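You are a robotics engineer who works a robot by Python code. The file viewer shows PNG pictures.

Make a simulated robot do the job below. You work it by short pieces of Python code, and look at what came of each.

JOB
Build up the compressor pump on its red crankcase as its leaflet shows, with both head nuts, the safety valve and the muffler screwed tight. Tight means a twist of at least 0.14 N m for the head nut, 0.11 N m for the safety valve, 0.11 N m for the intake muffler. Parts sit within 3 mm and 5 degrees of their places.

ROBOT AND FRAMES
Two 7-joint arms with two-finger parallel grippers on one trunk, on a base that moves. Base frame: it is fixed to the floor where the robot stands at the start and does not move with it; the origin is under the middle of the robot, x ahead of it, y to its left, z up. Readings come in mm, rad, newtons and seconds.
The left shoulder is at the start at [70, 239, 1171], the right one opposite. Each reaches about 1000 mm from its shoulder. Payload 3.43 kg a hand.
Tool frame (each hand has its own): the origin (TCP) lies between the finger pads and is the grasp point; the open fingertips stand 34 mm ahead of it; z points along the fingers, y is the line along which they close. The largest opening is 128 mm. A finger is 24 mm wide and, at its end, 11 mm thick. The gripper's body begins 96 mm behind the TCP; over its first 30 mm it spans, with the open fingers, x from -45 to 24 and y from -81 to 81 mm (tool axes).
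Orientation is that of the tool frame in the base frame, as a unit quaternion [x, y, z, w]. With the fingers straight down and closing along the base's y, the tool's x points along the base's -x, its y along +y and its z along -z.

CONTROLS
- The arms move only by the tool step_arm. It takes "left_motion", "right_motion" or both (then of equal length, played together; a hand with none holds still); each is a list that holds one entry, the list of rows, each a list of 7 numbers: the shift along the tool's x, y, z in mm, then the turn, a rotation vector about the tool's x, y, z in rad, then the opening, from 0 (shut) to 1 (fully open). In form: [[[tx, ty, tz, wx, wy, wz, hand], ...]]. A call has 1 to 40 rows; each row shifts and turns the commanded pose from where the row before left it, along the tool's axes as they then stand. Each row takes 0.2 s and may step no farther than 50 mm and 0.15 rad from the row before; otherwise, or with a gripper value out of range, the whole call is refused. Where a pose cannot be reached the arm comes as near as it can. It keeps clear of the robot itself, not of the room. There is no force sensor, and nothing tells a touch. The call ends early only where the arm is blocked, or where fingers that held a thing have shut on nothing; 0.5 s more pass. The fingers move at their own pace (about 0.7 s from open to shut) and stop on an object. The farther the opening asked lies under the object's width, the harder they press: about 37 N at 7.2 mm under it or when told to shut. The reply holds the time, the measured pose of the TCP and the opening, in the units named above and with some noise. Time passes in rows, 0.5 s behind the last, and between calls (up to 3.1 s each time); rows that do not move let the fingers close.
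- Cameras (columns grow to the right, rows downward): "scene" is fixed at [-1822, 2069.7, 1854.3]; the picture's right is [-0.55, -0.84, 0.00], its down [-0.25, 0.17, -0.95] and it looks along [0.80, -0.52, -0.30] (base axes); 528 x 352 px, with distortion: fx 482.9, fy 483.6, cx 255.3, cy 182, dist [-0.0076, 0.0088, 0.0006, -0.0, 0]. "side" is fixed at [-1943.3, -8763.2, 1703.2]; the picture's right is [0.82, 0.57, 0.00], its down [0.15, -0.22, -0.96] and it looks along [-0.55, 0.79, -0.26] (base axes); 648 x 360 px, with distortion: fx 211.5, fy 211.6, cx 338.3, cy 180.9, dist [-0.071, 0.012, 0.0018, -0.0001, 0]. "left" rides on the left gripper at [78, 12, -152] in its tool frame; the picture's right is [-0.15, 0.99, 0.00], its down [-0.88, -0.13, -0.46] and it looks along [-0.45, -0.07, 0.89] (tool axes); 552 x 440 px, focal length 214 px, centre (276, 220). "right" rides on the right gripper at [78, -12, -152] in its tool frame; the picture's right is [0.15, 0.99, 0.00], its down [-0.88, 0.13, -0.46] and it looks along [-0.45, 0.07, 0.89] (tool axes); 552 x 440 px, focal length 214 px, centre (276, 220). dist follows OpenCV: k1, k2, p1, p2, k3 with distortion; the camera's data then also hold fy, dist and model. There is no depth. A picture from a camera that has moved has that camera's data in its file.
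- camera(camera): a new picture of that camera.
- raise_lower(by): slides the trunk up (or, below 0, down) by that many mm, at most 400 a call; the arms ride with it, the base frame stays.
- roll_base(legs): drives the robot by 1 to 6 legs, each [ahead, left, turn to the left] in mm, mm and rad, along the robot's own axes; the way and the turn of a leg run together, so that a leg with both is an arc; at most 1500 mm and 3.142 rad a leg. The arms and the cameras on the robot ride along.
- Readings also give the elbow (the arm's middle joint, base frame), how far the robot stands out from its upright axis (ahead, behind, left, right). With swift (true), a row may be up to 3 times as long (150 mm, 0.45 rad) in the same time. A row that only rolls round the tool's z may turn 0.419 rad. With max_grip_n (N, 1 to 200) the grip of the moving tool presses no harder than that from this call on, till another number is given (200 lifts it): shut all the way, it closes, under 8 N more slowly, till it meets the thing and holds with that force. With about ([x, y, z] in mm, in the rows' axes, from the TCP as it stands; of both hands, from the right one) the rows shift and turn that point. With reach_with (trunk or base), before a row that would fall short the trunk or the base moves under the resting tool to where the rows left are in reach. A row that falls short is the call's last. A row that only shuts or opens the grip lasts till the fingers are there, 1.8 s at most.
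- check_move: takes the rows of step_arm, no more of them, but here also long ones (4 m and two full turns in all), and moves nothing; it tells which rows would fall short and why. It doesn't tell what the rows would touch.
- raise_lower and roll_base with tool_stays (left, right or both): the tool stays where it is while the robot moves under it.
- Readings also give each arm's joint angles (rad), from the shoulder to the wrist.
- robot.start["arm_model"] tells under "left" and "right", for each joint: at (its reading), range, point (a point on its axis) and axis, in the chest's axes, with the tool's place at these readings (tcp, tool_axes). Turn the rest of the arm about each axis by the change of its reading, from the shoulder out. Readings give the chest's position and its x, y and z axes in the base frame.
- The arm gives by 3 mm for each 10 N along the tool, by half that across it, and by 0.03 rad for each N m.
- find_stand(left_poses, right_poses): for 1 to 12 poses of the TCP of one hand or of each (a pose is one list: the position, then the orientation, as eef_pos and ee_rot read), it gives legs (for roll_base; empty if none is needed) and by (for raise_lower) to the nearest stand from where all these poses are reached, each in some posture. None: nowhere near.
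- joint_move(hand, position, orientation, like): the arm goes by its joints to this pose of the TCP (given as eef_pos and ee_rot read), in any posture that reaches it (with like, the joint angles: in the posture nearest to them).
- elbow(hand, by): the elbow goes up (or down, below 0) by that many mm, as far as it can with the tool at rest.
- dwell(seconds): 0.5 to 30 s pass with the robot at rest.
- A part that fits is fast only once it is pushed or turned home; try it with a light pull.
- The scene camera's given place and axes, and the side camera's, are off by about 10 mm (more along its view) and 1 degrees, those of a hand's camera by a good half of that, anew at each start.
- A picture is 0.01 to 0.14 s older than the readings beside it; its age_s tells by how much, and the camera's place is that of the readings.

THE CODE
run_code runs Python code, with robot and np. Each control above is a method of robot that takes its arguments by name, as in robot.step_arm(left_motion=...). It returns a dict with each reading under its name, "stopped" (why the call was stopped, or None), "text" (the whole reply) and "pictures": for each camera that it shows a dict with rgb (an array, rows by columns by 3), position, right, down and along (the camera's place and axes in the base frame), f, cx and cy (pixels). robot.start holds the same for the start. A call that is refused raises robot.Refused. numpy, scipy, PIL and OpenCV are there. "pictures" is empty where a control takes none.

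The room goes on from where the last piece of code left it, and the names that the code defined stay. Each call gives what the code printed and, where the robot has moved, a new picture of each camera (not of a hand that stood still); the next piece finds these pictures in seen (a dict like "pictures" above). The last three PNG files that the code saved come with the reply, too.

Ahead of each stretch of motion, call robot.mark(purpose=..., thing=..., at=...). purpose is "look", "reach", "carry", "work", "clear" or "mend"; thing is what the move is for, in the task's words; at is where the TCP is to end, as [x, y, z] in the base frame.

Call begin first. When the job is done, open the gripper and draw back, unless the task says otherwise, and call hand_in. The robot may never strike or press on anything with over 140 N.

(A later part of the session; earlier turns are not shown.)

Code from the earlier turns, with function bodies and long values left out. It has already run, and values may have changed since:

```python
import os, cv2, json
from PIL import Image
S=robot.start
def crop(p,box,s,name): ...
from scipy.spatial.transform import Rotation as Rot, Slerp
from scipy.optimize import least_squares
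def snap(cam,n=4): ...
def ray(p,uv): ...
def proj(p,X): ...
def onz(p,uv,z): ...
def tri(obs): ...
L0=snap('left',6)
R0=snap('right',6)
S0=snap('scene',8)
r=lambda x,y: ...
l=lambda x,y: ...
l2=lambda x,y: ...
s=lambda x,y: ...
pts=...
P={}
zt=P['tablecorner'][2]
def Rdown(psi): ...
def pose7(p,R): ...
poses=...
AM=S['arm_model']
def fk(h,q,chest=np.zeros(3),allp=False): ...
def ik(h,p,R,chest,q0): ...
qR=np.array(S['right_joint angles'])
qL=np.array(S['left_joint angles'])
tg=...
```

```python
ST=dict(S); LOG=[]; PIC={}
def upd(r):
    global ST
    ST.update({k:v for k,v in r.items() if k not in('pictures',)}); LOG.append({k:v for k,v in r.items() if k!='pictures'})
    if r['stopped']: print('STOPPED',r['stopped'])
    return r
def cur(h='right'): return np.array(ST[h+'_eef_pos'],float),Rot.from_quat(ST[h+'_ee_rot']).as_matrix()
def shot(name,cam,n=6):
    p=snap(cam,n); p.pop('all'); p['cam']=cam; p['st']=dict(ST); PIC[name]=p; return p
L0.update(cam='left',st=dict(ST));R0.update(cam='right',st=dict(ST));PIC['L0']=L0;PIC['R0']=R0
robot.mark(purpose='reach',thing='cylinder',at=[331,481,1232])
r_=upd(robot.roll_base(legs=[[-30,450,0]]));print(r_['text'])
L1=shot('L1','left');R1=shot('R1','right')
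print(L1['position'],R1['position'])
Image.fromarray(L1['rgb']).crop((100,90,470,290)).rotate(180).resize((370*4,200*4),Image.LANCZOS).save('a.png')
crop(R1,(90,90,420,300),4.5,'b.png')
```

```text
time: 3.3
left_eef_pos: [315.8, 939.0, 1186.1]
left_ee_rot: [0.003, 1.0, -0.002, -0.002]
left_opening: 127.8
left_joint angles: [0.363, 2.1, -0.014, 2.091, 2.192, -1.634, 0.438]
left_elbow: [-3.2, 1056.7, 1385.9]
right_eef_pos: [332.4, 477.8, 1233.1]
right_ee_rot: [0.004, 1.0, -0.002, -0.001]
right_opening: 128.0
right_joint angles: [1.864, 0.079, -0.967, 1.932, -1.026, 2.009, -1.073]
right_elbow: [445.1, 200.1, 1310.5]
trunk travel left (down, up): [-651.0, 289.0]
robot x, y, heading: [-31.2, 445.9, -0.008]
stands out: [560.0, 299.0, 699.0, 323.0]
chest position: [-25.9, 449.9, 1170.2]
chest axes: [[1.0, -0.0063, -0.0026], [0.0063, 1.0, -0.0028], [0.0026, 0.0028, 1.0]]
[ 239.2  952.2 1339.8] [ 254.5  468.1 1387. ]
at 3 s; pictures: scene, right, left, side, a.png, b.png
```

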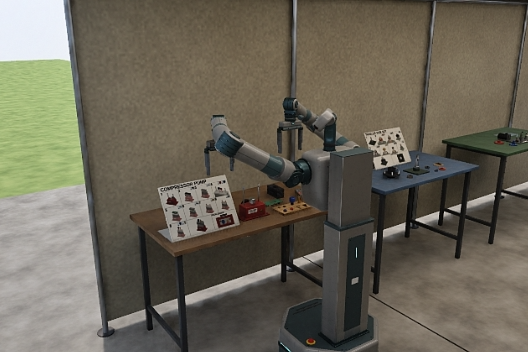

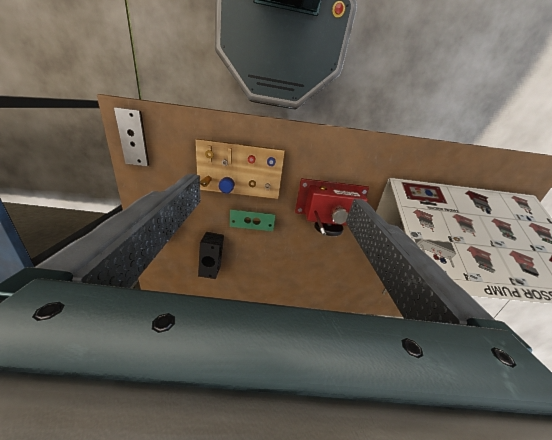

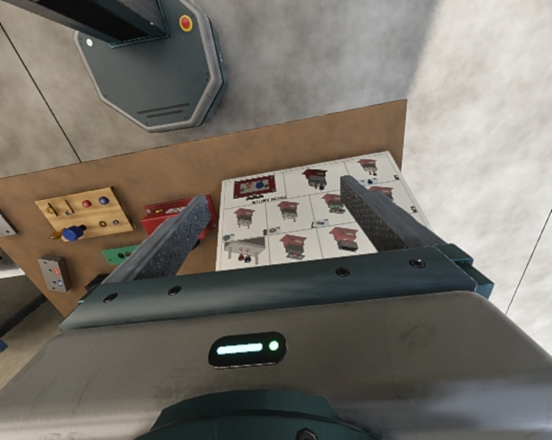

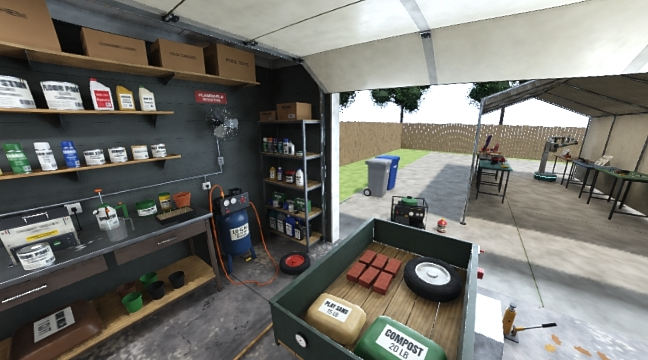

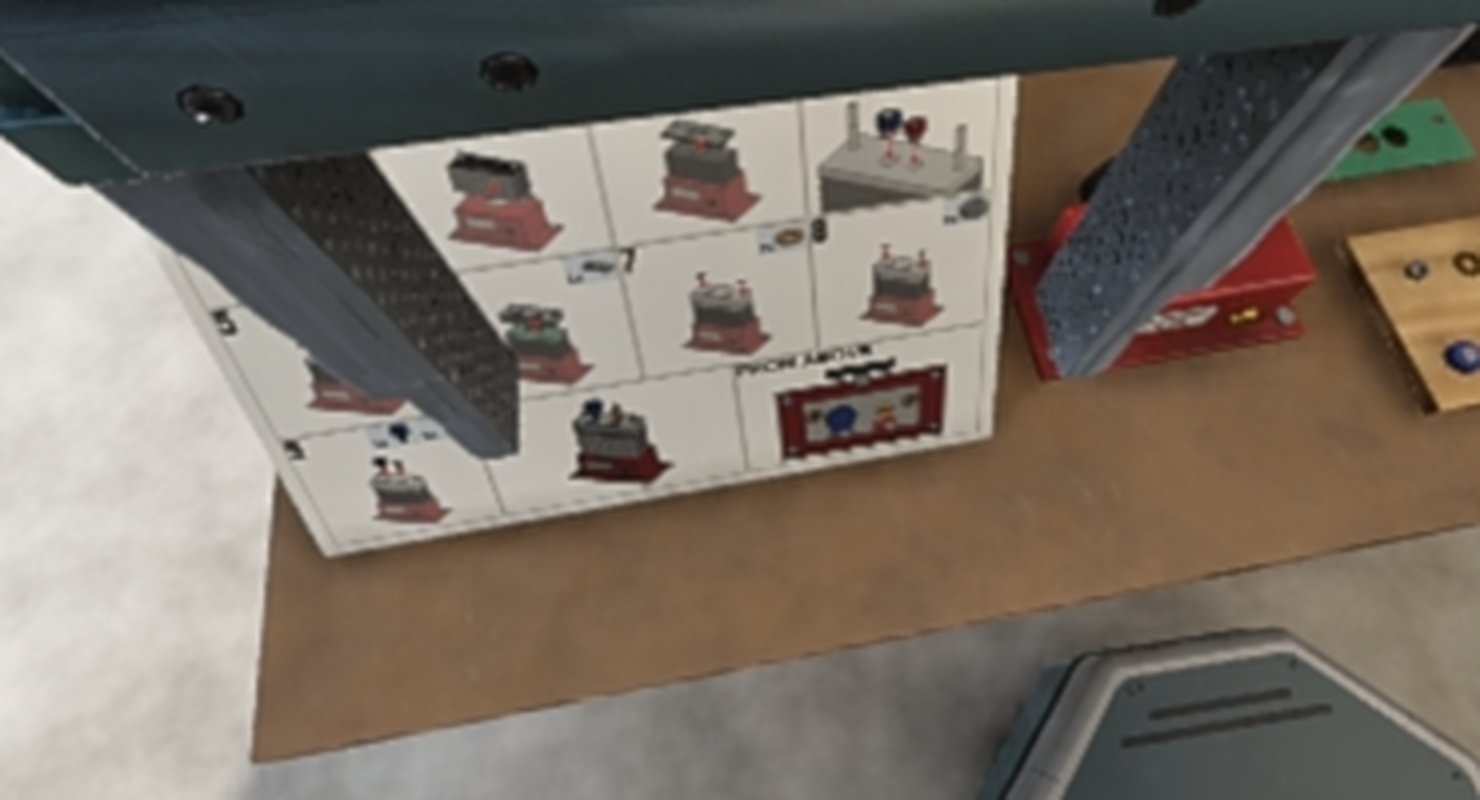

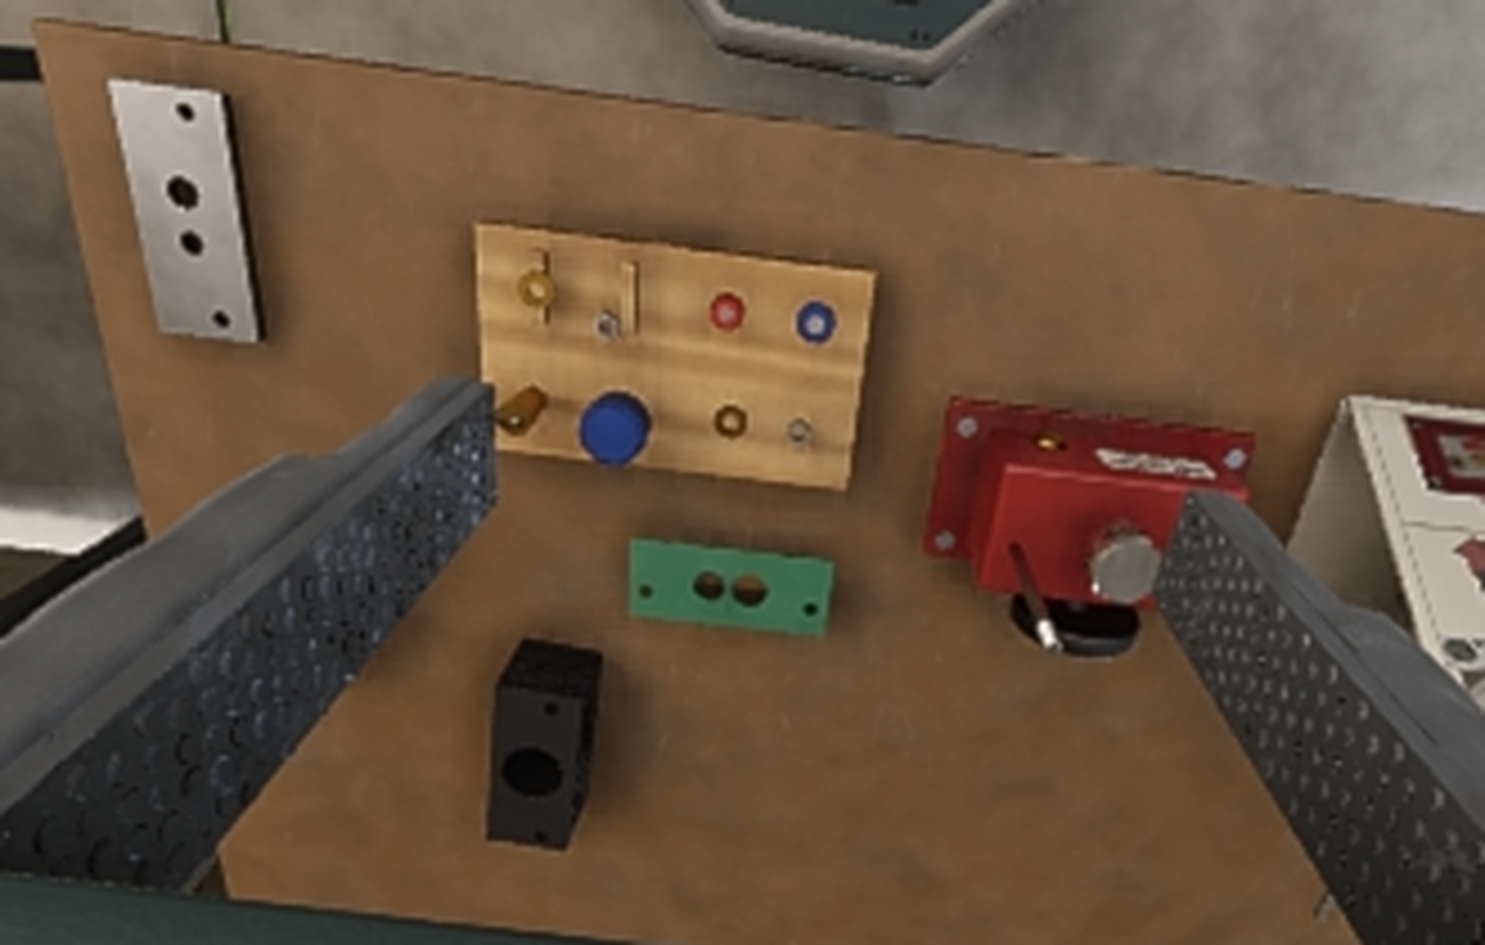

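```python
def camR(p): 
    M=np.stack([p['right'],p['down'],p['along']],1);U,_,V=np.linalg.svd(M);return U@V
for k,p in PIC.items():
    h=p['cam'];T=np.array(p['st'][h+'_eef_pos']);R=Rot.from_quat(p['st'][h+'_ee_rot']).as_matrix()
    print(k,R.T@(p['position']-T),(R.T@camR(p)).T.ravel()*100)
from PIL import ImageDraw
def view(p,box,s,name=None,marks=None,lines=None,gain=1,gamma=1,tick=10,interp=Image.BICUBIC):
    a=np.asarray(p['rgb'] if isinstance(p,dict) else p).astype(float)
    a=np.clip(255*(a*gain/255)**gamma,0,255).astype(np.uint8)
    box=[int(b) for b in box]
    im=Image.fromarray(a).crop(box);im=im.resize((int(im.width*s),int(im.height*s)),interp);d=ImageDraw.Draw(im)
    f=lambda uv:((uv[0]-box[0])*s,(uv[1]-box[1])*s)
    for u in range(-(-box[0]//tick)*tick,box[2],tick):
        x=(u-box[0])*s;d.line([(x,0),(x,8)],fill='yellow');d.text((x+2,8),str(u),fill='yellow')
    for v in range(-(-box[1]//tick)*tick,box[3],tick):
        y=(v-box[1])*s;d.line([(0,y),(8,y)],fill='yellow');d.text((10,y-4),str(v),fill='yellow')
    for m in (marks if marks is not None else []):
        x,y=f(m);d.line([(x-5,y),(x+5,y)],fill='cyan');d.line([(x,y-5),(x,y+5)],fill='cyan')
    for L in (lines or []): d.line([f(q) for q in L],fill=(0,255,0))
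    if name: im.save(name)
    return im
def tile(ims,name,cols=2):
    w=max(i.width for i in ims);h=max(i.height for i in ims);rows=-(-len(ims)//cols)
    o=Image.new('RGB',(w*cols,h*rows))
    for k,i in enumerate(ims): o.paste(i,((k%cols)*w,(k//cols)*h))
    o.save(name)
ims=[]
for p,boxes in((R0,[(170,160,230,220),(330,185,390,245)]),(L0,[(175,180,235,240),(320,160,380,220)])):
    h=p['cam'];T=np.array(p['st'][h+'_eef_pos']);R=Rot.from_quat(p['st'][h+'_ee_rot']).as_matrix()
    ln=[proj(p,T+np.array([[12,sg*64,-40],[12,sg*64,34],[-12,sg*64,34],[-12,sg*64,-40]])@R.T) for sg in(1,-1)]
    for b in boxes: ims.append(view(p,b,10,lines=ln))
tile(ims,'a.png')
```

```text
L0 [  77.63   10.55 -152.75] [-14.35  98.96  -0.01 -88.04 -12.77 -45.68 -45.21  -6.55  88.96]
R0 [  76.8   -10.31 -153.58] [ 14.77  98.9   -0.05 -88.06  13.12 -45.54 -45.03   6.77  89.03]
L1 [  77.29   12.12 -153.44] [-14.55  98.94  -0.08 -87.97 -12.98 -45.75 -45.28  -6.58  88.92]
R1 [  78.13  -10.94 -153.7 ] [ 14.95  98.88  -0.18 -87.99  13.22 -45.63 -45.09   6.98  88.98]
at 3 s; pictures: a.png
```

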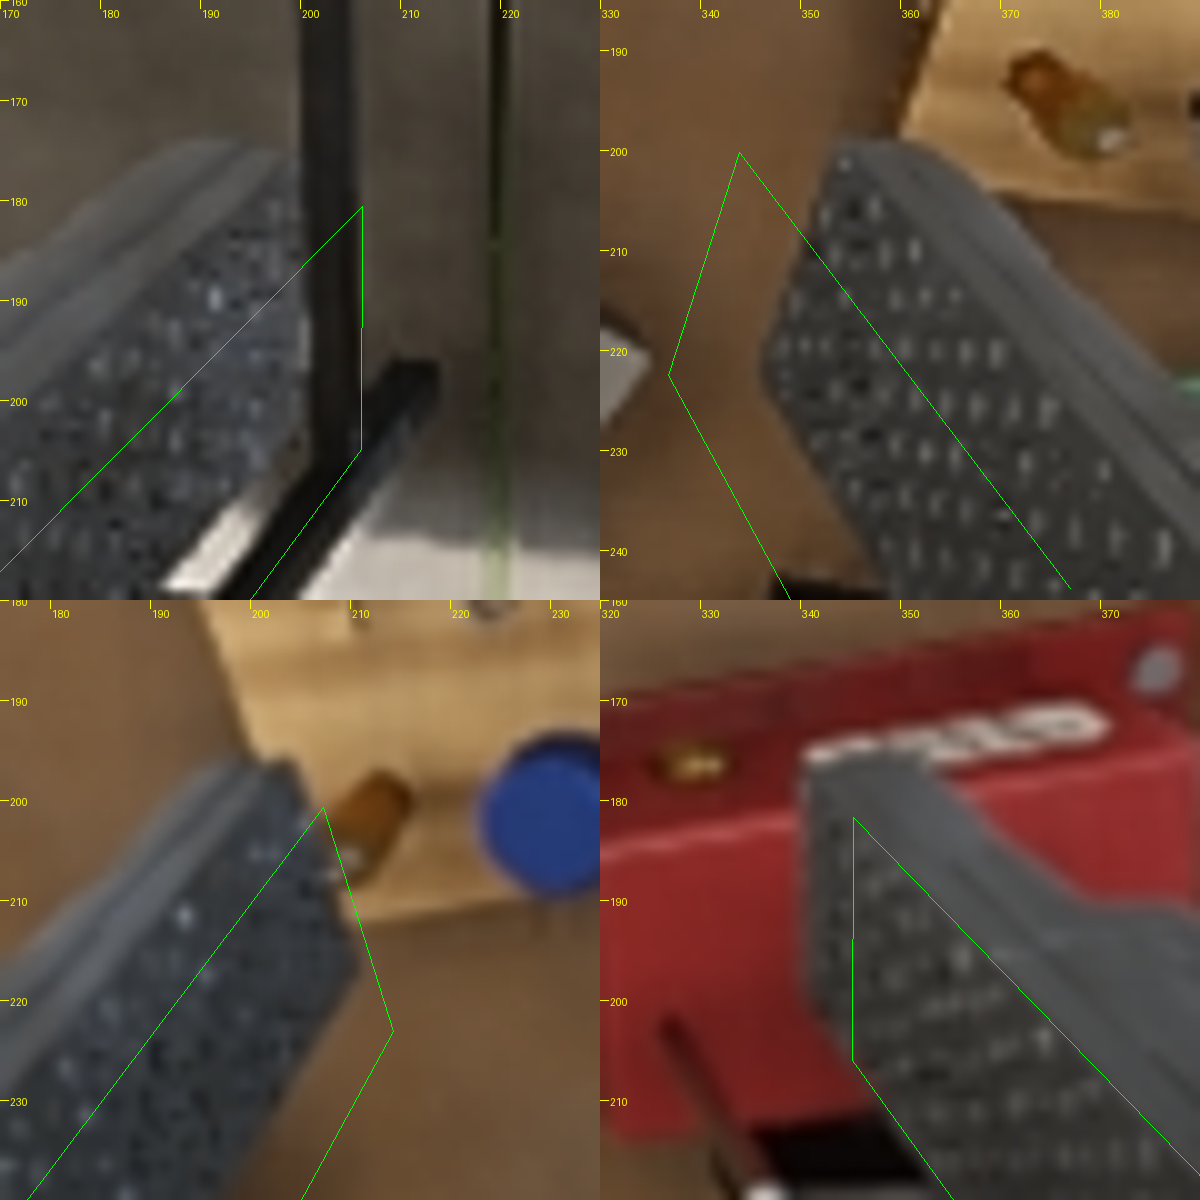

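```python
for h in('left','right'): print(seen[h]['position'],seen[h]['right']*100,seen[h]['along']*100)
for h in('left','right'):
    p=robot.camera(camera=h)['pictures'][h];print(p['position'],p['right']*100,p['along']*100)
print(L1['position'],R1['position'])
print([a for a in dir(robot) if not a.startswith('_')])
print(robot.check_move(right_motion=[[[0,0,10,0,0,0,1]]]))
view(R1,(0,150,552,400),2.8,'a.png',tick=20,gamma=0.7)
view(L1,(20,170,260,310),6,'b.png')
```

```text
[ 239.2  952.2 1339.8] [15.15 98.85 -0.37] [ 44.88  -7.21 -89.07]
[ 254.5  468.1 1387. ] [-14.16  99.    -0.19] [ 44.97   6.26 -89.1 ]
[ 239.2  952.2 1339.8] [15.15 98.85 -0.37] [ 44.88  -7.21 -89.07]
[ 254.5  468.1 1387. ] [-14.16  99.    -0.19] [ 44.97   6.26 -89.1 ]
[ 239.2  952.2 1339.8] [ 254.5  468.1 1387. ]
['Refused', 'start']
{'stopped': None, 'text': 'every row is in reach', 'every row is in reach': '', 'pictures': {}}
at 3 s; pictures: scene, side, a.png, b.png
```

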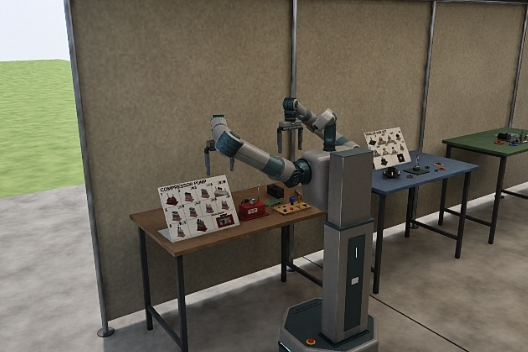

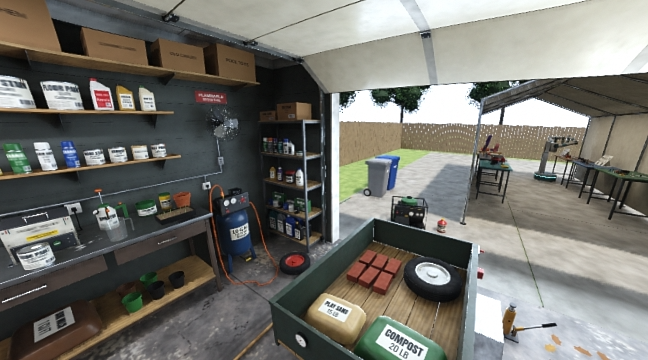

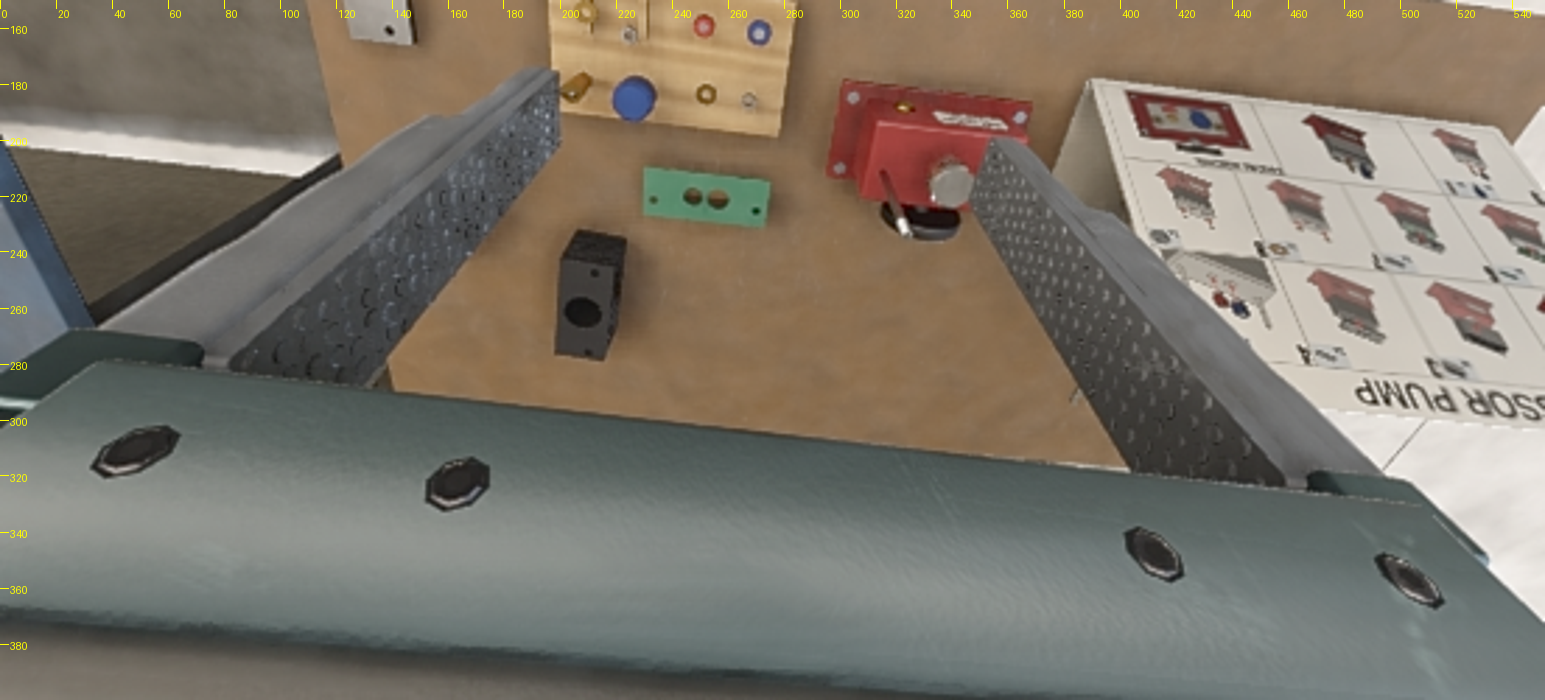

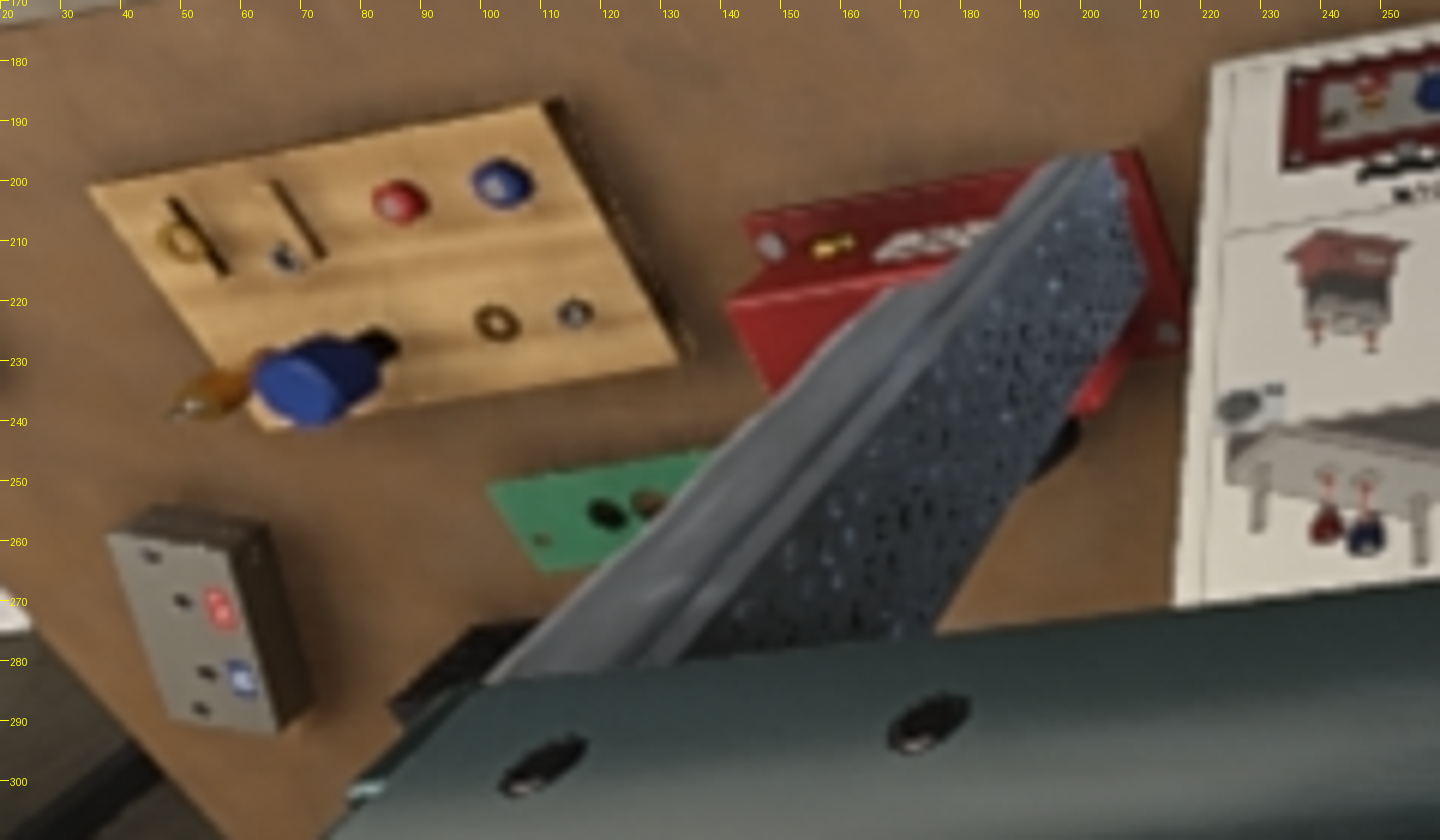

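```python
OBS={k:{} for k in PIC}
for k,v in pts.items():
    OBS['R0'][k]=v[0][1];OBS['L0'][k]=v[1][1]
def add(pic,x0,y0,s_,d):
    OBS.setdefault(pic,{})
    for k,(x,y) in d.items(): OBS[pic][k]=np.array([x0+x/s_,y0+y/s_])
add('R1',90,90,4.5,dict(tablecorner=(33,18),vp_h1=(185,111),vp_big=(182,191),vp_small=(191,242),vp_h2=(221,319),vp_c1=(108,80),vp_c2=(222,92),vp_c3=(258,342),vp_c4=(160,332),tray1=(475,223),tray2=(877,271),tray3=(847,490),washer1=(536,289),nut1=(607,326),red=(727,312),blue=(816,324),washer2=(730,421),nut2=(799,432),muff=(613,432),sv=(508,423),gask_c=(834,561),gask_h=(810,608),gask_h2=(646,591),gask_c2=(630,539),gask_c3=(629,615),cyl_h=(551,709),bolt1=(967,427),bolt2=(945,540),bolt3=(1235,458),stud_base=(1015,548),stud_top=(1053,646),cc_top1=(1006,465),cc_top2=(977,588),leaf_c=(1349,396)))
add('L1',20,170,6,dict(tray1=(86,187),tray2=(540,102),tray3=(680,362),washer1=(181,241),nut1=(286,259),red=(395,204),blue=(495,186),washer2=(496,323),nut2=(574,314),muff=(296,388),sv=(183,408),gask_h2=(542,540),gask_c2=(486,485),gask_c3=(541,573),bolt1=(770,246),cc_top1=(727,303),IN=(241,679),head_c=(277,732),head_h1=(151,556),head_out=(182,601),head_in=(207,673),head_h2=(201,709),head_c1=(105,534),head_c2=(230,555),head_c4=(168,718),leaf_c=(1212,64)))
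add('R0',270,100,5,dict(head_h1=(262,590),head_out=(246,635),head_in=(197,697),head_h2=(158,725),head_c1=(250,558),head_c2=(326,603),head_c4=(124,722)))
def mount(h):
    sg=1 if h=='left' else -1
    c=np.array([77.6,11.55*sg,-152.45]);a=-c/np.linalg.norm(c);r=np.array([-c[1],c[0],0]);r/=np.linalg.norm(r)
    return c,np.stack([r,np.cross(a,r),a],1)
MT={h:mount(h) for h in('left','right')}
print(MT['right'][1].T.ravel()*100)
def toolpose(p):
    c,M=MT[p['cam']];R=camR(p)@M.T;return p['position']-R@c,R
rod=lambda v:cv2.Rodrigues(np.asarray(v,float))[0]
CAL={'left':np.zeros(6),'right':np.zeros(6)};FF={'left':214.1,'right':214.1};DP={}
def toolcam(h,cal=None,f=None):
    cal=CAL[h] if cal is None else cal;c,M=MT[h];Rc=M@rod(cal[3:]/1000)
    return dict(position=c+M@cal[:3],right=Rc[:,0],down=Rc[:,1],along=Rc[:,2],f=f or FF[h],cx=276.,cy=220.)
def cc(name,cal=None,dp=None,f=None):
    p=PIC[name];h=p['cam']
    if 'tp' not in p: p['tp']=toolpose(p)
    T,R=p['tp'];dp=DP.get(name,np.zeros(6)) if dp is None else dp
    T=T+dp[:3];R=rod(dp[3:]/1000)@R;t=toolcam(h,cal,f)
    return dict(position=T+R@t['position'],right=R@t['right'],down=R@t['down'],along=R@t['along'],f=t['f'],cx=276.,cy=220.,rgb=p['rgb'],T=T,R=R,cam=h)
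TOBS={'right':dict(tips=[(12,-64,199.6,175.5),(-12,-64,200.7,202),(12,64,353.3,199),(-12,64,345.8,223)],screws=[(48.3,311),(163.3,322.7),(412,347.5),(503.7,357)]),
'left':dict(tips=[(12,-64,204.3,196),(-12,-64,210.8,217.5),(12,64,339.8,175.5),(-12,64,339.8,199.5)],screws=[(110.5,297.7),(174.8,290.4),(342.8,272.2),(417.6,263.9)])}
LEVEL=[['vp_h1','vp_h2','vp_big','vp_small','vp_c1','vp_c2','vp_c3','vp_c4'],['tray1','tray2','tray3'],['bolt1','bolt2','bolt3'],['gask_c','gask_h','gask_h2','gask_c2','gask_c3'],['head_h1','head_h2','head_in','head_out','head_c','head_c1','head_c2','head_c4','IN']]
G=np.array([24.,-103,40,60,34,12])
from scipy.sparse import lil_matrix
def BA(sp=0.4,sr=1.0,verbose=True,sf=0.5):
    global G
    pics=[k for k in OBS if OBS[k]]
    cnt={}
    for k in pics:
        for n in OBS[k]: cnt[n]=cnt.get(n,0)+1
    names=[n for n in cnt if cnt[n]>=2];ix={n:i for i,n in enumerate(names)}
    X0=np.array([tri([(cc(k),OBS[k][n]) for k in pics if n in OBS[k]])[0] for n in names])
    x0=np.r_[CAL['left'],CAL['right'],FF['left'],FF['right'],G,np.concatenate([DP.get(k,np.zeros(6)) for k in pics]),X0.ravel()]
    o1=20;o2=o1+6*len(pics)
    ob={k:([n for n in OBS[k] if n in ix]) for k in pics}
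    oi={k:[ix[n] for n in ob[k]] for k in pics};ou={k:np.array([OBS[k][n] for n in ob[k]]).reshape(-1,2) for k in pics}
    lv=[[ix[n] for n in g if n in ix] for g in LEVEL];lv=[g for g in lv if len(g)>1]
    def f(x):
        cal={'left':x[:6],'right':x[6:12]};ff={'left':x[12],'right':x[13]};g=x[14:20];X=x[o2:].reshape(-1,3);res=[]
        for i,k in enumerate(pics):
            h=PIC[k]['cam'];dp=x[o1+6*i:o1+6*i+6]
            res+=[((proj(cc(k,cal[h],dp,ff[h]),X[oi[k]])-ou[k])/0.25).ravel(),dp[:3]/sp,dp[3:]/sr]
        for h in cal:
            t=toolcam(h,cal[h],ff[h]);a=np.array(TOBS[h]['tips'],float)
            res+=[((proj(t,np.c_[a[:,0]/12*g[5],a[:,1],np.full(len(a),g[4])])-a[:,2:])/0.5).ravel(),((proj(t,[[g[0],y,g[1]] for y in(-g[3],-g[2],g[2],g[3])])-np.array(TOBS[h]['screws']))/0.5).ravel(),cal[h]/[6,6,20,10,10,10],[(ff[h]-214.1)/sf]]
        res+=[[(g[4]-34)/0.5,(g[5]-12)/0.5]]+[(X[g_,2]-X[g_,2].mean())/0.1 for g_ in lv]
        return np.concatenate(res)
    s_=least_squares(f,x0,loss='soft_l1',f_scale=1.5,max_nfev=40,ftol=1e-5);x=s_.x
    CAL['left']=x[:6];CAL['right']=x[6:12];FF['left'],FF['right']=x[12:14];G=x[14:20]
    sd=np.sqrt(np.diag(np.linalg.pinv(s_.jac.T@s_.jac)))
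    for i,k in enumerate(pics): DP[k]=x[o1+6*i:o1+6*i+6]
    for n in names: P[n]=x[o2:].reshape(-1,3)[ix[n]];SD[n]=sd[o2:].reshape(-1,3)[ix[n]]
    print('cost',s_.cost,len(s_.fun)-len(x));print('CAL',CAL,FF,'sd',sd[:14],'G',G)
    for k in pics:
        e=proj(cc(k),np.array([P[n] for n in ob[k]]).reshape(-1,3))-ou[k]
        print(k,DP[k],'rms %.2f'%np.sqrt((e**2).mean()),[(n,np.round(q,1)) for n,q in zip(ob[k],e) if np.abs(q).max()>0.7])
    if verbose:
        for n in names:
            if verbose is True or any(n.startswith(v) for v in verbose): print(n,P[n],SD[n])
SD={}
BA()
```

```text
[ 14.72  98.91   0.   -87.95  13.09 -45.76 -45.26   6.74  88.92]
cost 70.55850434904426 194
CAL {'left': array([ 3.51,  7.05, -3.31,  6.05,  0.13, -1.16]), 'right': array([-1.15,  0.86, 20.67, -0.46,  3.21, -6.42])} {'left': np.float64(213.78103314326574), 'right': np.float64(214.2491954671339)} sd [0.31 0.74 0.87 3.42 1.41 1.14 0.24 0.67 0.78 3.32 1.21 1.02 0.44 0.4 ] G [  21.52 -102.33   29.52   53.85   34.01   11.62]
L0 [ 0.22  0.09  0.3  -0.37 -0.37  0.  ] rms 0.17 []
R0 [-0.17  0.15  0.16  0.96  0.29  0.02] rms 0.21 [('head_c', array([ 0.7, -0.2])), ('stud_top', array([ 0., -1.])), ('head_c2', array([0.2, 0.7]))]
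L1 [-0.22  0.13 -0.18  0.79  0.69 -0.22] rms 0.18 []
R1 [ 0.18 -0.45 -0.27 -0.7  -0.48  0.05] rms 0.17 [('cc_top2', array([ 0.7, -0. ]))]
tablecorner [293.14  51.91 794.89] [1.5  0.84 1.56]
vp_h1 [324.1  130.99 808.04] [1.43 0.72 1.24]
vp_big [365.03 123.06 808.04] [1.45 0.72 1.24]
vp_small [391.01 123.91 808.04] [1.46 0.73 1.24]
vp_h2 [431.69 134.41 808.04] [1.5  0.74 1.24]
vp_c1 [314.8   93.8  808.03] [1.45 0.73 1.24]
vp_c2 [312.49 151.   808.02] [1.42 0.75 1.24]
vp_c3 [442.12 154.08 808.05] [1.52 0.79 1.24]
vp_c4 [444.31  98.74 808.03] [1.53 0.78 1.24]
tray1 [356.35 281.43 813.85] [1.38 0.72 1.18]
tray2 [349.57 501.42 813.84] [1.37 0.67 1.18]
tray3 [479.26 504.84 813.87] [1.49 0.72 1.18]
washer1 [384.49 317.13 822.02] [1.36 0.68 1.27]
nut1 [400.12 355.46 818.76] [1.38 0.69 1.28]
red [381.92 421.69 821.52] [1.35 0.68 1.24]
blue [380.27 471.66 823.31] [1.34 0.66 1.23]
washer2 [446.24 429.57 815.21] [1.4  0.69 1.31]
nut2 [446.19 470.58 817.85] [1.4  0.69 1.31]
muff [447.18 368.83 858.75] [1.27 0.69 1.26]
sv [449.53 314.47 861.04] [1.28 0.72 1.27]
gask_c [528.7  503.62 813.69] [1.46 0.87 1.46]
gask_h [565.28 493.65 813.68] [1.53 0.81 1.46]
cyl_h [637.92 338.42 857.95] [1.52 0.79 1.75]
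IN [625.69 190.23 822.61] [1.61 0.88 1.51]
head_c [665.87 185.11 822.58] [1.81 1.1  1.51]
bolt1 [429.74 569.58 810.15] [1.4  0.7  1.32]
bolt2 [504.58 571.18 810.14] [1.55 0.82 1.32]
bolt3 [424.55 735.74 810.16] [1.5  0.93 1.32]
stud_base [475.98 600.28 875.46] [1.29 0.87 1.53]
stud_top [473.64 598.55 987.81] [0.99 0.66 1.26]
cc_top1 [430.81 584.55 870.35] [1.22 0.65 1.2 ]
cc_top2 [504.98 586.61 872.45] [1.39 1.27 1.75]
leaf_c [378.59 791.54 804.83] [1.45 0.83 1.46]
wrench_ring [629.39 929.57 809.52] [2.07 2.42 2.5 ]
head_h1 [542.81 194.06 822.6 ] [1.5  0.85 1.5 ]
head_out [572.17 191.91 822.61] [1.57 0.89 1.51]
head_in [618.92 174.06 822.59] [1.62 0.91 1.51]
head_h2 [642.14 155.09 822.59] [1.66 0.93 1.51]
head_c1 [524.78 181.76 822.62] [1.54 0.99 1.51]
head_c2 [547.49 233.63 822.58] [1.64 0.93 1.51]
head_c4 [644.1  134.15 822.6 ] [1.72 0.93 1.51]
gask_h2 [568.31 386.91 813.68] [1.58 0.94 1.46]
gask_c2 [532.58 375.15 813.67] [1.52 0.99 1.46]
gask_c3 [587.84 376.51 813.69] [1.63 0.98 1.46]
at 3 s; pictures: none, as the robot has not moved
```

```python
chest=np.array(ST['chest position'])
print('leaflet top corner',tri([(cc('L0'),np.array([290+918/5,100+806/5])),(cc('R1'),np.array([1320/2.8,150+410/2.8]))]))
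tc=toolcam('left')
mask=np.zeros((440,552),np.uint8)
cv2.fillPoly(mask,[np.array([(0,400),(75,298),(100,283),(165,218),(197,195),(206,195),(212,217),(177,276),(378,252),(339,200),(339,174),(353,174),(395,200),(440,243),(470,243),(495,290),(552,345),(552,440),(0,440)])],1)
mask=cv2.dilate(mask,np.ones((9,9),np.uint8))
TG=np.array([[x,y,z] for x in(440,480) for y in(588,625,655,685,720) for z in(930,970,1025)],float)
HP=np.array([[x,y,z] for x in(-12,12) for y in(-78,-64,64,78) for z in(34,0,-40)]+[[x,y,z] for x in(-45,24) for y in(-85,0,85) for z in(-96,-130,-180)]+[[100,y,z] for y in(-30,50) for z in(-140,-190)],float)
def boxd(X,lo,hi): return np.linalg.norm(np.maximum(0,np.maximum(np.array(lo)-X,X-np.array(hi))),axis=1).min()
nl=np.array([-0.866,0,0.5])
def score(T,R):
    X=T+HP@R.T
    cl=min(boxd(X,[375,560,1015],[600,780,1400]),boxd(X,[355,480,1085],[600,825,1400]),boxd(X,[400,560,0],[600,745,1015]),boxd(X,[270,0,0],[700,580,1400]),X[:,2].min()-810)
    m=X[:,1]>770
    if m.any(): cl=min(cl,((X[m]-[378,0,803])@nl).min()-5)
    if cl<22: return None
    Y=(TG-T)@R
    if ((Y-tc['position'])@tc['along']).min()<20: return None
    uv=proj(tc,Y)
    if uv.min()<6 or uv[:,0].max()>546 or uv[:,1].max()>430: return None
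    if mask[uv[:,1].astype(int),uv[:,0].astype(int)].any(): return None
    C=T+R@tc['position'];c0=np.array([468,653,975.]);d=c0-C;d/=np.linalg.norm(d);e1=np.cross(d,[0,0,1]);e1/=np.linalg.norm(e1);e2=np.cross(d,e1)
    u=proj(tc,(np.array([c0,c0+e1,c0+e2])-T)@R);J=u[1:]-u[0]
    return np.sqrt(abs(np.linalg.det(J))),C,np.degrees(np.arcsin(-d[2])),np.degrees(np.arctan2(-d[1],d[0])),cl
rng=np.random.default_rng(0);C_=[]
sh=chest+[67,237,0]
for i in range(120000):
    C=rng.uniform([180,620,1000],[380,950,1120])
    d=np.array([468,653,975.])-C;d/=np.linalg.norm(d)
    if d[2]<-0.42 or -d[1]>1.25*d[0]: continue
    z=d+rng.normal(size=3)*0.5;z/=np.linalg.norm(z);x=rng.normal(size=3);x-=z*(x@z);x/=np.linalg.norm(x);R=np.stack([x,np.cross(z,x),z],1)
    T=C-R@tc['position'];W=T-236*z
    if np.linalg.norm(W-sh)<315: continue
    sc=score(T,R)
    if sc: C_.append((sc,T,R))
C_.sort(key=lambda a:-a[0][0]);print(len(C_))
n=0
for i,(sc,T,R) in enumerate(C_[:150]):
    q,e=ik('left',T,R,chest,qL)
    if e<1:
        print(i,np.round(sc[0],2),sc[1],np.round(sc[2:]),'T',T,'x',R[:,0],'z',R[:,2],'q',q,'el',fk('left',q,chest,True)[2][3],'turn',round(Rot.from_matrix(R@cur('left')[1].T).magnitude(),2));n+=1
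        if n>25:break
```

```text
leaflet top corner (array([ 318.29,  558.91, 1299.23]), [array([ 9.8, 17. ]), array([ -3.8, -11.9])])
700
0 1.09 [ 259.41  875.52 1006.14] [ 6. 47. 44.] T [270.66 709.4  952.46] x [0.45 0.18 0.88] z [ 0.2  -0.98  0.1 ] q [-0.57  0.67  0.43  2.26  2.41 -1.21  2.25] el [-109.44  965.16  880.32] turn 2.56
1 1.03 [ 289.43  873.17 1075.09] [19. 51. 42.] T [ 290.41  707.85 1017.88] x [0.72 0.21 0.66] z [ 0.28 -0.96  0.01] q [-0.71  0.94  0.54  2.41  2.5  -0.88  2.65] el [ -92.39 1043.63  972.12] turn 2.84
2 1.02 [ 237.97  910.43 1065.91] [15. 48. 23.] T [ 404.67  874.63 1105.1 ] x [-0.66 -0.68  0.32] z [ 0.75 -0.58  0.31] q [-0.12  0.43  0.88  2.25  2.01 -1.03  1.17] el [ 18.11 890.92 793.71] turn 2.16
3 1.02 [ 246.5   905.48 1021.41] [ 8. 49. 38.] T [286.01 785.88 900.02] x [ 0.1  -0.32  0.94] z [ 0.21 -0.92 -0.33] q [ 1.41  1.78 -2.08  2.18  2.81 -0.79  1.15] el [ -22.13 1111.97 1166.11] turn 2.09
4 1.01 [ 227.95  845.83 1056.79] [15. 39. 24.] T [342.49 816.26 927.92] x [-0.51 -0.81  0.29] z [ 0.42 -0.53 -0.74] q [ 0.4   1.92 -0.95  2.45  1.85 -0.29  1.41] el [  11.55 1098.47 1291.37] turn 1.32
5 1.01 [ 245.81  850.3  1050.9 ] [14. 42. 35.] T [281.07 708.53 954.67] x [ 0.29 -0.07  0.96] z [ 0.27 -0.95 -0.15] q [-0.61  0.76  0.52  2.39  2.19 -1.11  2.25] el [-105.77  994.61  909.58] turn 2.38
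6 1.0 [ 257.78  854.5  1005.4 ] [ 6. 44. 27.] T [ 301.68  686.56 1027.11] x [0.65 0.65 0.39] z [ 0.52 -0.76  0.39] q [-0.18 -0.12  0.85  2.47  2.08 -1.46 -2.87] el [-14.3  661.01 745.91] turn 3.05
7 1.0 [ 258.02  912.39 1031.84] [10. 51. 35.] T [289.52 791.21 909.67] x [ 0.01 -0.35  0.94] z [ 0.11 -0.93 -0.35] q [ 1.22  1.74 -1.85  2.14  2.81 -0.88  1.1 ] el [   0.58 1114.72 1177.4 ] turn 1.97
8 0.99 [ 245.1   870.88 1067.07] [16. 44. 57.] T [261.1  719.95 980.08] x [ 0.33 -0.03  0.94] z [ 0.17 -0.98 -0.09] q [ 1.82  1.87 -2.37  2.36  2.86 -0.82  1.53] el [ -55.5  1102.86 1122.72] turn 2.37
9 0.97 [ 245.3   872.42 1012.32] [ 7. 45. 43.] T [276.7  712.1  949.77] x [0.49 0.22 0.85] z [ 0.35 -0.94  0.04] q [-0.66  0.65  0.49  2.33  2.31 -1.07  2.35] el [-139.25  958.44  891.12] turn 2.69
10 0.97 [ 248.24  862.68 1069.67] [17. 44. 27.] T [288.38 746.72 944.99] x [ 0.32 -0.25  0.91] z [ 0.32 -0.88 -0.35] q [ 1.54  1.87 -2.08  2.4   2.63 -0.58  1.67] el [ -60.53 1104.31 1158.96] turn 2.33
11 0.96 [ 225.45  844.98 1108.65] [23. 38. 53.] T [257.73 743.31 969.99] x [ 0.17 -0.44  0.88] z [ 0.19 -0.86 -0.47] q [ 1.26  1.9  -1.71  2.47  2.51 -0.68  1.69] el [ -63.07 1102.83 1200.53] turn 2.07
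12 0.96 [ 249.92  899.08 1067.4 ] [16. 48. 47.] T [273.4  777.74 943.59] x [ 0.26 -0.29  0.92] z [ 0.18 -0.92 -0.34] q [ 1.47  1.86 -1.99  2.27  2.7  -0.84  1.53] el [ -54.67 1105.86 1168.12] turn 2.2
13 0.96 [ 221.48  887.27 1064.03] [15. 44. 41.] T [379.14 887.81 988.21] x [ 0.01 -0.21  0.98] z [ 0.98 -0.18 -0.05] q [ 0.37  1.85 -1.43  2.5   1.8   1.04  2.28] el [  13.74 1107.57 1254.84] turn 2.87
14 0.95 [ 271.91  894.96 1094.72] [21. 51. 50.] T [273.85 762.14 980.88] x [ 0.54 -0.15  0.83] z [ 0.19 -0.94 -0.3 ] q [ 1.54  1.89 -1.97  2.33  2.71 -0.85  1.95] el [ -66.35 1102.93 1162.03] turn 2.47
15 0.95 [ 252.9   876.76 1018.97] [ 8. 46. 24.] T [291.97 730.54 931.23] x [ 0.1  -0.07  0.99] z [ 0.21 -0.97 -0.09] q [-0.52  0.72  0.47  2.23  2.25 -1.26  1.96] el [-87.62 982.02 886.53] turn 2.23
16 0.95 [ 186.77  868.44 1109.75] [21. 37. 59.] T [254.16 829.81 953.  ] x [-0.31 -0.79  0.52] z [ 0.2  -0.59 -0.78] q [ 0.89  2.02 -1.28  2.46  2.18 -0.74  1.39] el [ -76.91 1086.04 1278.34] turn 1.45
17 0.94 [ 223.23  873.98 1068.62] [16. 42. 41.] T [301.03 808.33 926.34] x [-0.22 -0.68  0.7 ] z [ 0.31 -0.73 -0.61] q [ 1.1   1.89 -1.59  2.36  2.36 -0.6   1.29] el [ -49.6  1104.43 1217.64] turn 1.7
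18 0.94 [ 209.7   928.86 1017.72] [ 6. 47. 39.] T [ 384.03  916.12 1010.6 ] x [-0.48 -0.54 -0.69] z [ 0.87 -0.26 -0.41] q [ 1.5   2.07 -1.77  2.47  0.93 -0.26  1.2 ] el [-137.18 1077.9  1178.04] turn 1.22
19 0.94 [ 251.1   874.07 1019.19] [ 8. 46. 22.] T [294.64 730.41 929.35] x [-0.07 -0.13  0.99] z [ 0.16 -0.98 -0.12] q [-0.48  0.76  0.44  2.21  2.25 -1.29  1.8 ] el [-72.15 992.68 891.26] turn 2.07
20 0.94 [ 262.99  896.34 1039.73] [11. 50. 30.] T [ 276.6   722.31 1028.26] x [0.6  0.42 0.69] z [ 0.29 -0.91  0.3 ] q [-0.58  0.63  0.52  2.34  2.59 -1.08  2.53] el [-119.71  954.43  875.79] turn 2.85
21 0.94 [ 192.67  816.66 1039.56] [11. 31. 35.] T [279.32 729.89 914.79] x [-0.17 -0.53  0.83] z [ 0.39 -0.81 -0.44] q [ 1.37  1.84 -2.06  2.5   2.46 -0.33  1.16] el [ -47.22 1107.49 1174.6 ] turn 1.9
22 0.94 [ 228.57  870.89 1009.87] [ 6. 42. 24.] T [290.1  742.52 908.2 ] x [ 0.12 -0.15  0.98] z [ 0.36 -0.91 -0.19] q [-0.59  0.62  0.57  2.29  2.08 -1.23  2.02] el [-124.13  951.62  875.69] turn 2.28
23 0.93 [ 233.11  877.21 1081.83] [18. 44. 64.] T [254.8  741.26 973.89] x [ 0.45 -0.1   0.89] z [ 0.27 -0.93 -0.24] q [ 1.7   1.98 -2.18  2.42  2.67 -0.76  1.84] el [-103.13 1090.13 1134.94] turn 2.47
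24 0.93 [ 196.98  880.39 1005.59] [ 5. 40. 24.] T [346.95 860.1  917.82] x [-0.56 -0.83  0.07] z [ 0.64 -0.48 -0.6 ] q [ 0.88  1.94 -1.54  2.41  1.93 -0.08  0.93] el [ -53.32 1098.54 1250.88] turn 1.35
25 0.93 [ 233.01  932.18 1092.54] [18. 50. 51.] T [ 380.99  918.54 1000.24] x [-0.67 -0.72 -0.19] z [ 0.59 -0.36 -0.73] q [ 0.85  2.   -1.12  2.32  1.9  -0.49  0.93] el [ -64.99 1088.08 1283.06] turn 1.05
at 3 s; pictures: none, as the robot has not moved
```

```python
def ony(p,uv,y):
    o,d=ray(p,uv);return o+d*(y-o[1])/d[1]
a=ony(*s(718,388),791.5);b=ony(*s(630,88),795);print(a,b,b-a)
def now(h='right'):
    p=robot.camera(camera=h)['pictures'][h];p['cam']=h;return toolpose(p)
OPEN={'left':1.,'right':1.}
def plan(T0,R0,o0,wps,v=42,w=0.135,acc=18,blend=True):
    # wps: list of (pos,R or None,opening or None[,speed])
    Ps=[np.array(T0,float)];Rs=[R0];Os=[o0];Vs=[]
    for wp in wps:
        Ps.append(np.array(wp[0],float));Rs.append(Rs[-1] if wp[1] is None else wp[1]);Os.append(Os[-1] if wp[2] is None else wp[2]);Vs.append(wp[3] if len(wp)>3 else v)
    pp=[Ps[0]];rr=[R0];oo=[o0];dt=[];ds=[]
    for i in range(len(wps)):
        rv=Rot.from_matrix(Rs[i].T@Rs[i+1]).as_rotvec();L=np.linalg.norm(Ps[i+1]-Ps[i]);A=np.linalg.norm(rv);n=100
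        for k in range(1,n+1):
            pp.append(Ps[i]+(Ps[i+1]-Ps[i])*k/n);rr.append(Rs[i]@rod(rv*k/n));oo.append(Os[i]+(Os[i+1]-Os[i])*k/n);dt.append(max(L/Vs[i],A/w,1e-6)/n);ds.append(max(L,A*150,1e-6)/n)
    ds=np.array(ds);dt=np.array(dt);vv=ds/dt;u=0
    for i in range(len(vv)): u=vv[i]=min(vv[i],np.sqrt(u*u+2*acc*ds[i]))
    u=0
    for i in range(len(vv))[::-1]: u=vv[i]=min(vv[i],np.sqrt(u*u+2*acc*ds[i]))
    t=np.r_[0,np.cumsum(ds/vv)];n=max(1,int(np.ceil(t[-1])));ts=np.linspace(0,t[-1],n+1)
    pp=np.array(pp);X=np.stack([np.interp(ts,t,pp[:,k]) for k in range(3)],1);RR=Slerp(t,Rot.from_matrix(rr))(np.clip(ts,0,t[-1])).as_matrix();O=np.interp(ts,t,oo)
    return X,RR,O
def torows(X,RR,O):
    return [[*map(float,RR[i].T@(X[i+1]-X[i])),*map(float,Rot.from_matrix(RR[i].T@RR[i+1]).as_rotvec()),float(np.clip(O[i+1],0,1))] for i in range(len(X)-1)]
CMD={}
def psi_of(R): return np.degrees(np.arctan2(R[1,0],R[0,0]))
def report(h='right'):
    T,R=now(h);Tc,Rc=CMD[h]
    print(h,'t',ST['time'],'cmd',Tc,'is',T,'err',T-Tc,'read',np.array(ST[h+'_eef_pos'])-Tc,'rot err mrad',1000*Rot.from_matrix(R@Rc.T).as_rotvec(),'psi %.1f'%psi_of(R),'open',ST[h+'_opening'],'q',ST[h+'_joint angles'],'chest z',ST['chest position'][2])
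    return T,R
def go(wps,h='right',grip=None,base='cmd',dry=False,quiet=False,extra=None,**kw):
    T0,R0=CMD[h] if (base=='cmd' and h in CMD) else now(h)
    X,RR,O=plan(T0,R0,OPEN[h],wps,**kw);rows=torows(X,RR,O)+(extra or [])
    if dry: print(len(rows),robot.check_move(**{h+'_motion':[rows[:40]]})['text']);return X,RR,O
    for i in range(0,len(rows),40):
        a={h+'_motion':[rows[i:i+40]]}
        if grip: a['max_grip_n']=grip
        r=upd(robot.step_arm(**a))
        if r['stopped']: print(r['text']);break
    CMD[h]=(X[-1],RR[-1]);OPEN[h]=rows[-1][6]
    if not quiet: report(h)
    if r['stopped']: CMD[h]=now(h)
    return r
sc,TO,RO=C_[4];best=sc[0]-0.02*max(0,32-sc[4])
for i in range(6000):
    R=rod(rng.normal(size=3)*0.04)@RO;T=TO+rng.normal(size=3)*5
    if np.linalg.norm(T-236*R[:,2]-sh)<328: continue
    c=score(T,R)
    if c and c[2]<20 and c[3]<42:
        val=c[0]-0.02*max(0,32-c[4])
        if val>best: best=val;sc,TO,RO=c,T,R
print(sc,TO,RO.T,ik('left',TO,RO,chest,qL))
print('tips',TO+np.array([[0,70,34],[0,-70,34]])@RO.T)
X,RR,O=go([(TO,RO,None)],'left',dry=True)
for T,R in zip(X,RR):
    Y=T+HP@R.T;print(T,((Y-[378,0,803])@nl).min().round(),boxd(Y,[425,560,0],[600,745,1000]).round())
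```

```text
[292.01 791.5  819.52] [ 439.24  795.   1070.82] [147.23   3.5  251.3 ]
(np.float64(1.1137395701622053), array([ 222.37,  850.83, 1057.86]), np.float64(14.720499470258401), np.float64(38.84779174768457), np.float64(32.39791168440197)) [313.22 815.18 912.68] [[-0.38 -0.8   0.46]
 [-0.87  0.14 -0.48]
 [ 0.32 -0.58 -0.75]] (array([ 0.53,  1.9 , -1.09,  2.43,  2.03, -0.42,  1.39]), np.float64(0.02941733054532246))
tips [[263.43 805.56 853.64]
 [384.7  785.47 920.65]]
12 every row is in reach
[ 316.15  939.84 1187.08] 218.0 216.0
[ 316.    933.4  1172.92] 209.0 202.0
[ 315.74  922.35 1148.59] 193.0 179.0
[ 315.47  911.14 1123.91] 176.0 157.0
[ 315.21  899.93 1099.23] 159.0 135.0
[ 314.95  888.72 1074.56] 143.0 115.0
[ 314.68  877.51 1049.88] 126.0 97.0
[ 314.42  866.3  1025.2 ] 110.0 82.0
[ 314.16  855.09 1000.53] 95.0 72.0
[313.89 843.88 975.85] 79.0 64.0
[313.63 832.67 951.17] 64.0 57.0
[313.37 821.61 926.84] 50.0 51.0
[313.22 815.18 912.68] 42.0 48.0
at 3 s; pictures: scene, side
```

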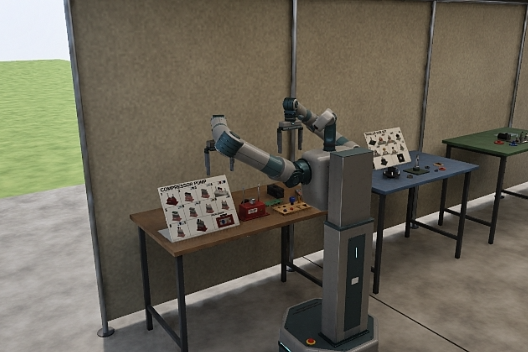

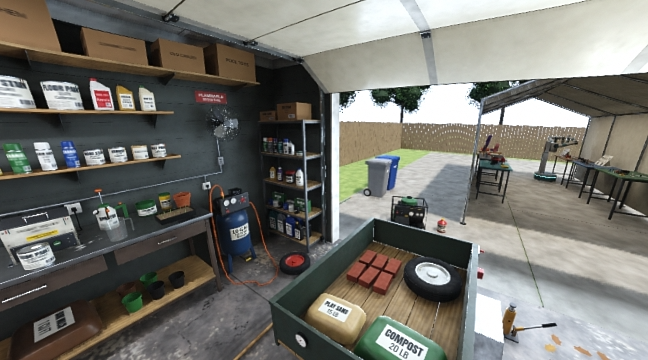

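```python
top=ony(cc('L0'),[290+918/5,100+806/5],795);print(top,(top-[378,0,803])@nl)
assert (top-[378,0,803])@nl<20
robot.mark(purpose='look',thing='crankcase studs',at=list(map(float,TO)))
go([(TO,RO,None)],'left')
L2=shot('L2','left');print(now('right')[0])
view(L2,(200,0,552,260),4,'a.png',marks=[proj(cc('L2'),P[n]) for n in P])
```

```text
[ 530.23  795.   1063.82] -1.418728356025781
left t 7.0 cmd [313.22 815.18 912.68] is [312.08 814.04 912.45] err [-1.14 -1.14 -0.23] read [-1.62  1.02 -0.98] rot err mrad [-5.21 -2.94 -8.08] psi -116.2 open 127.8 q [0.478, 1.932, -1.075, 2.438, 2.096, -0.372, 1.307] chest z 1171.3
[ 332.16  476.27 1233.87]
at 7 s; pictures: scene, left, side, a.png
```

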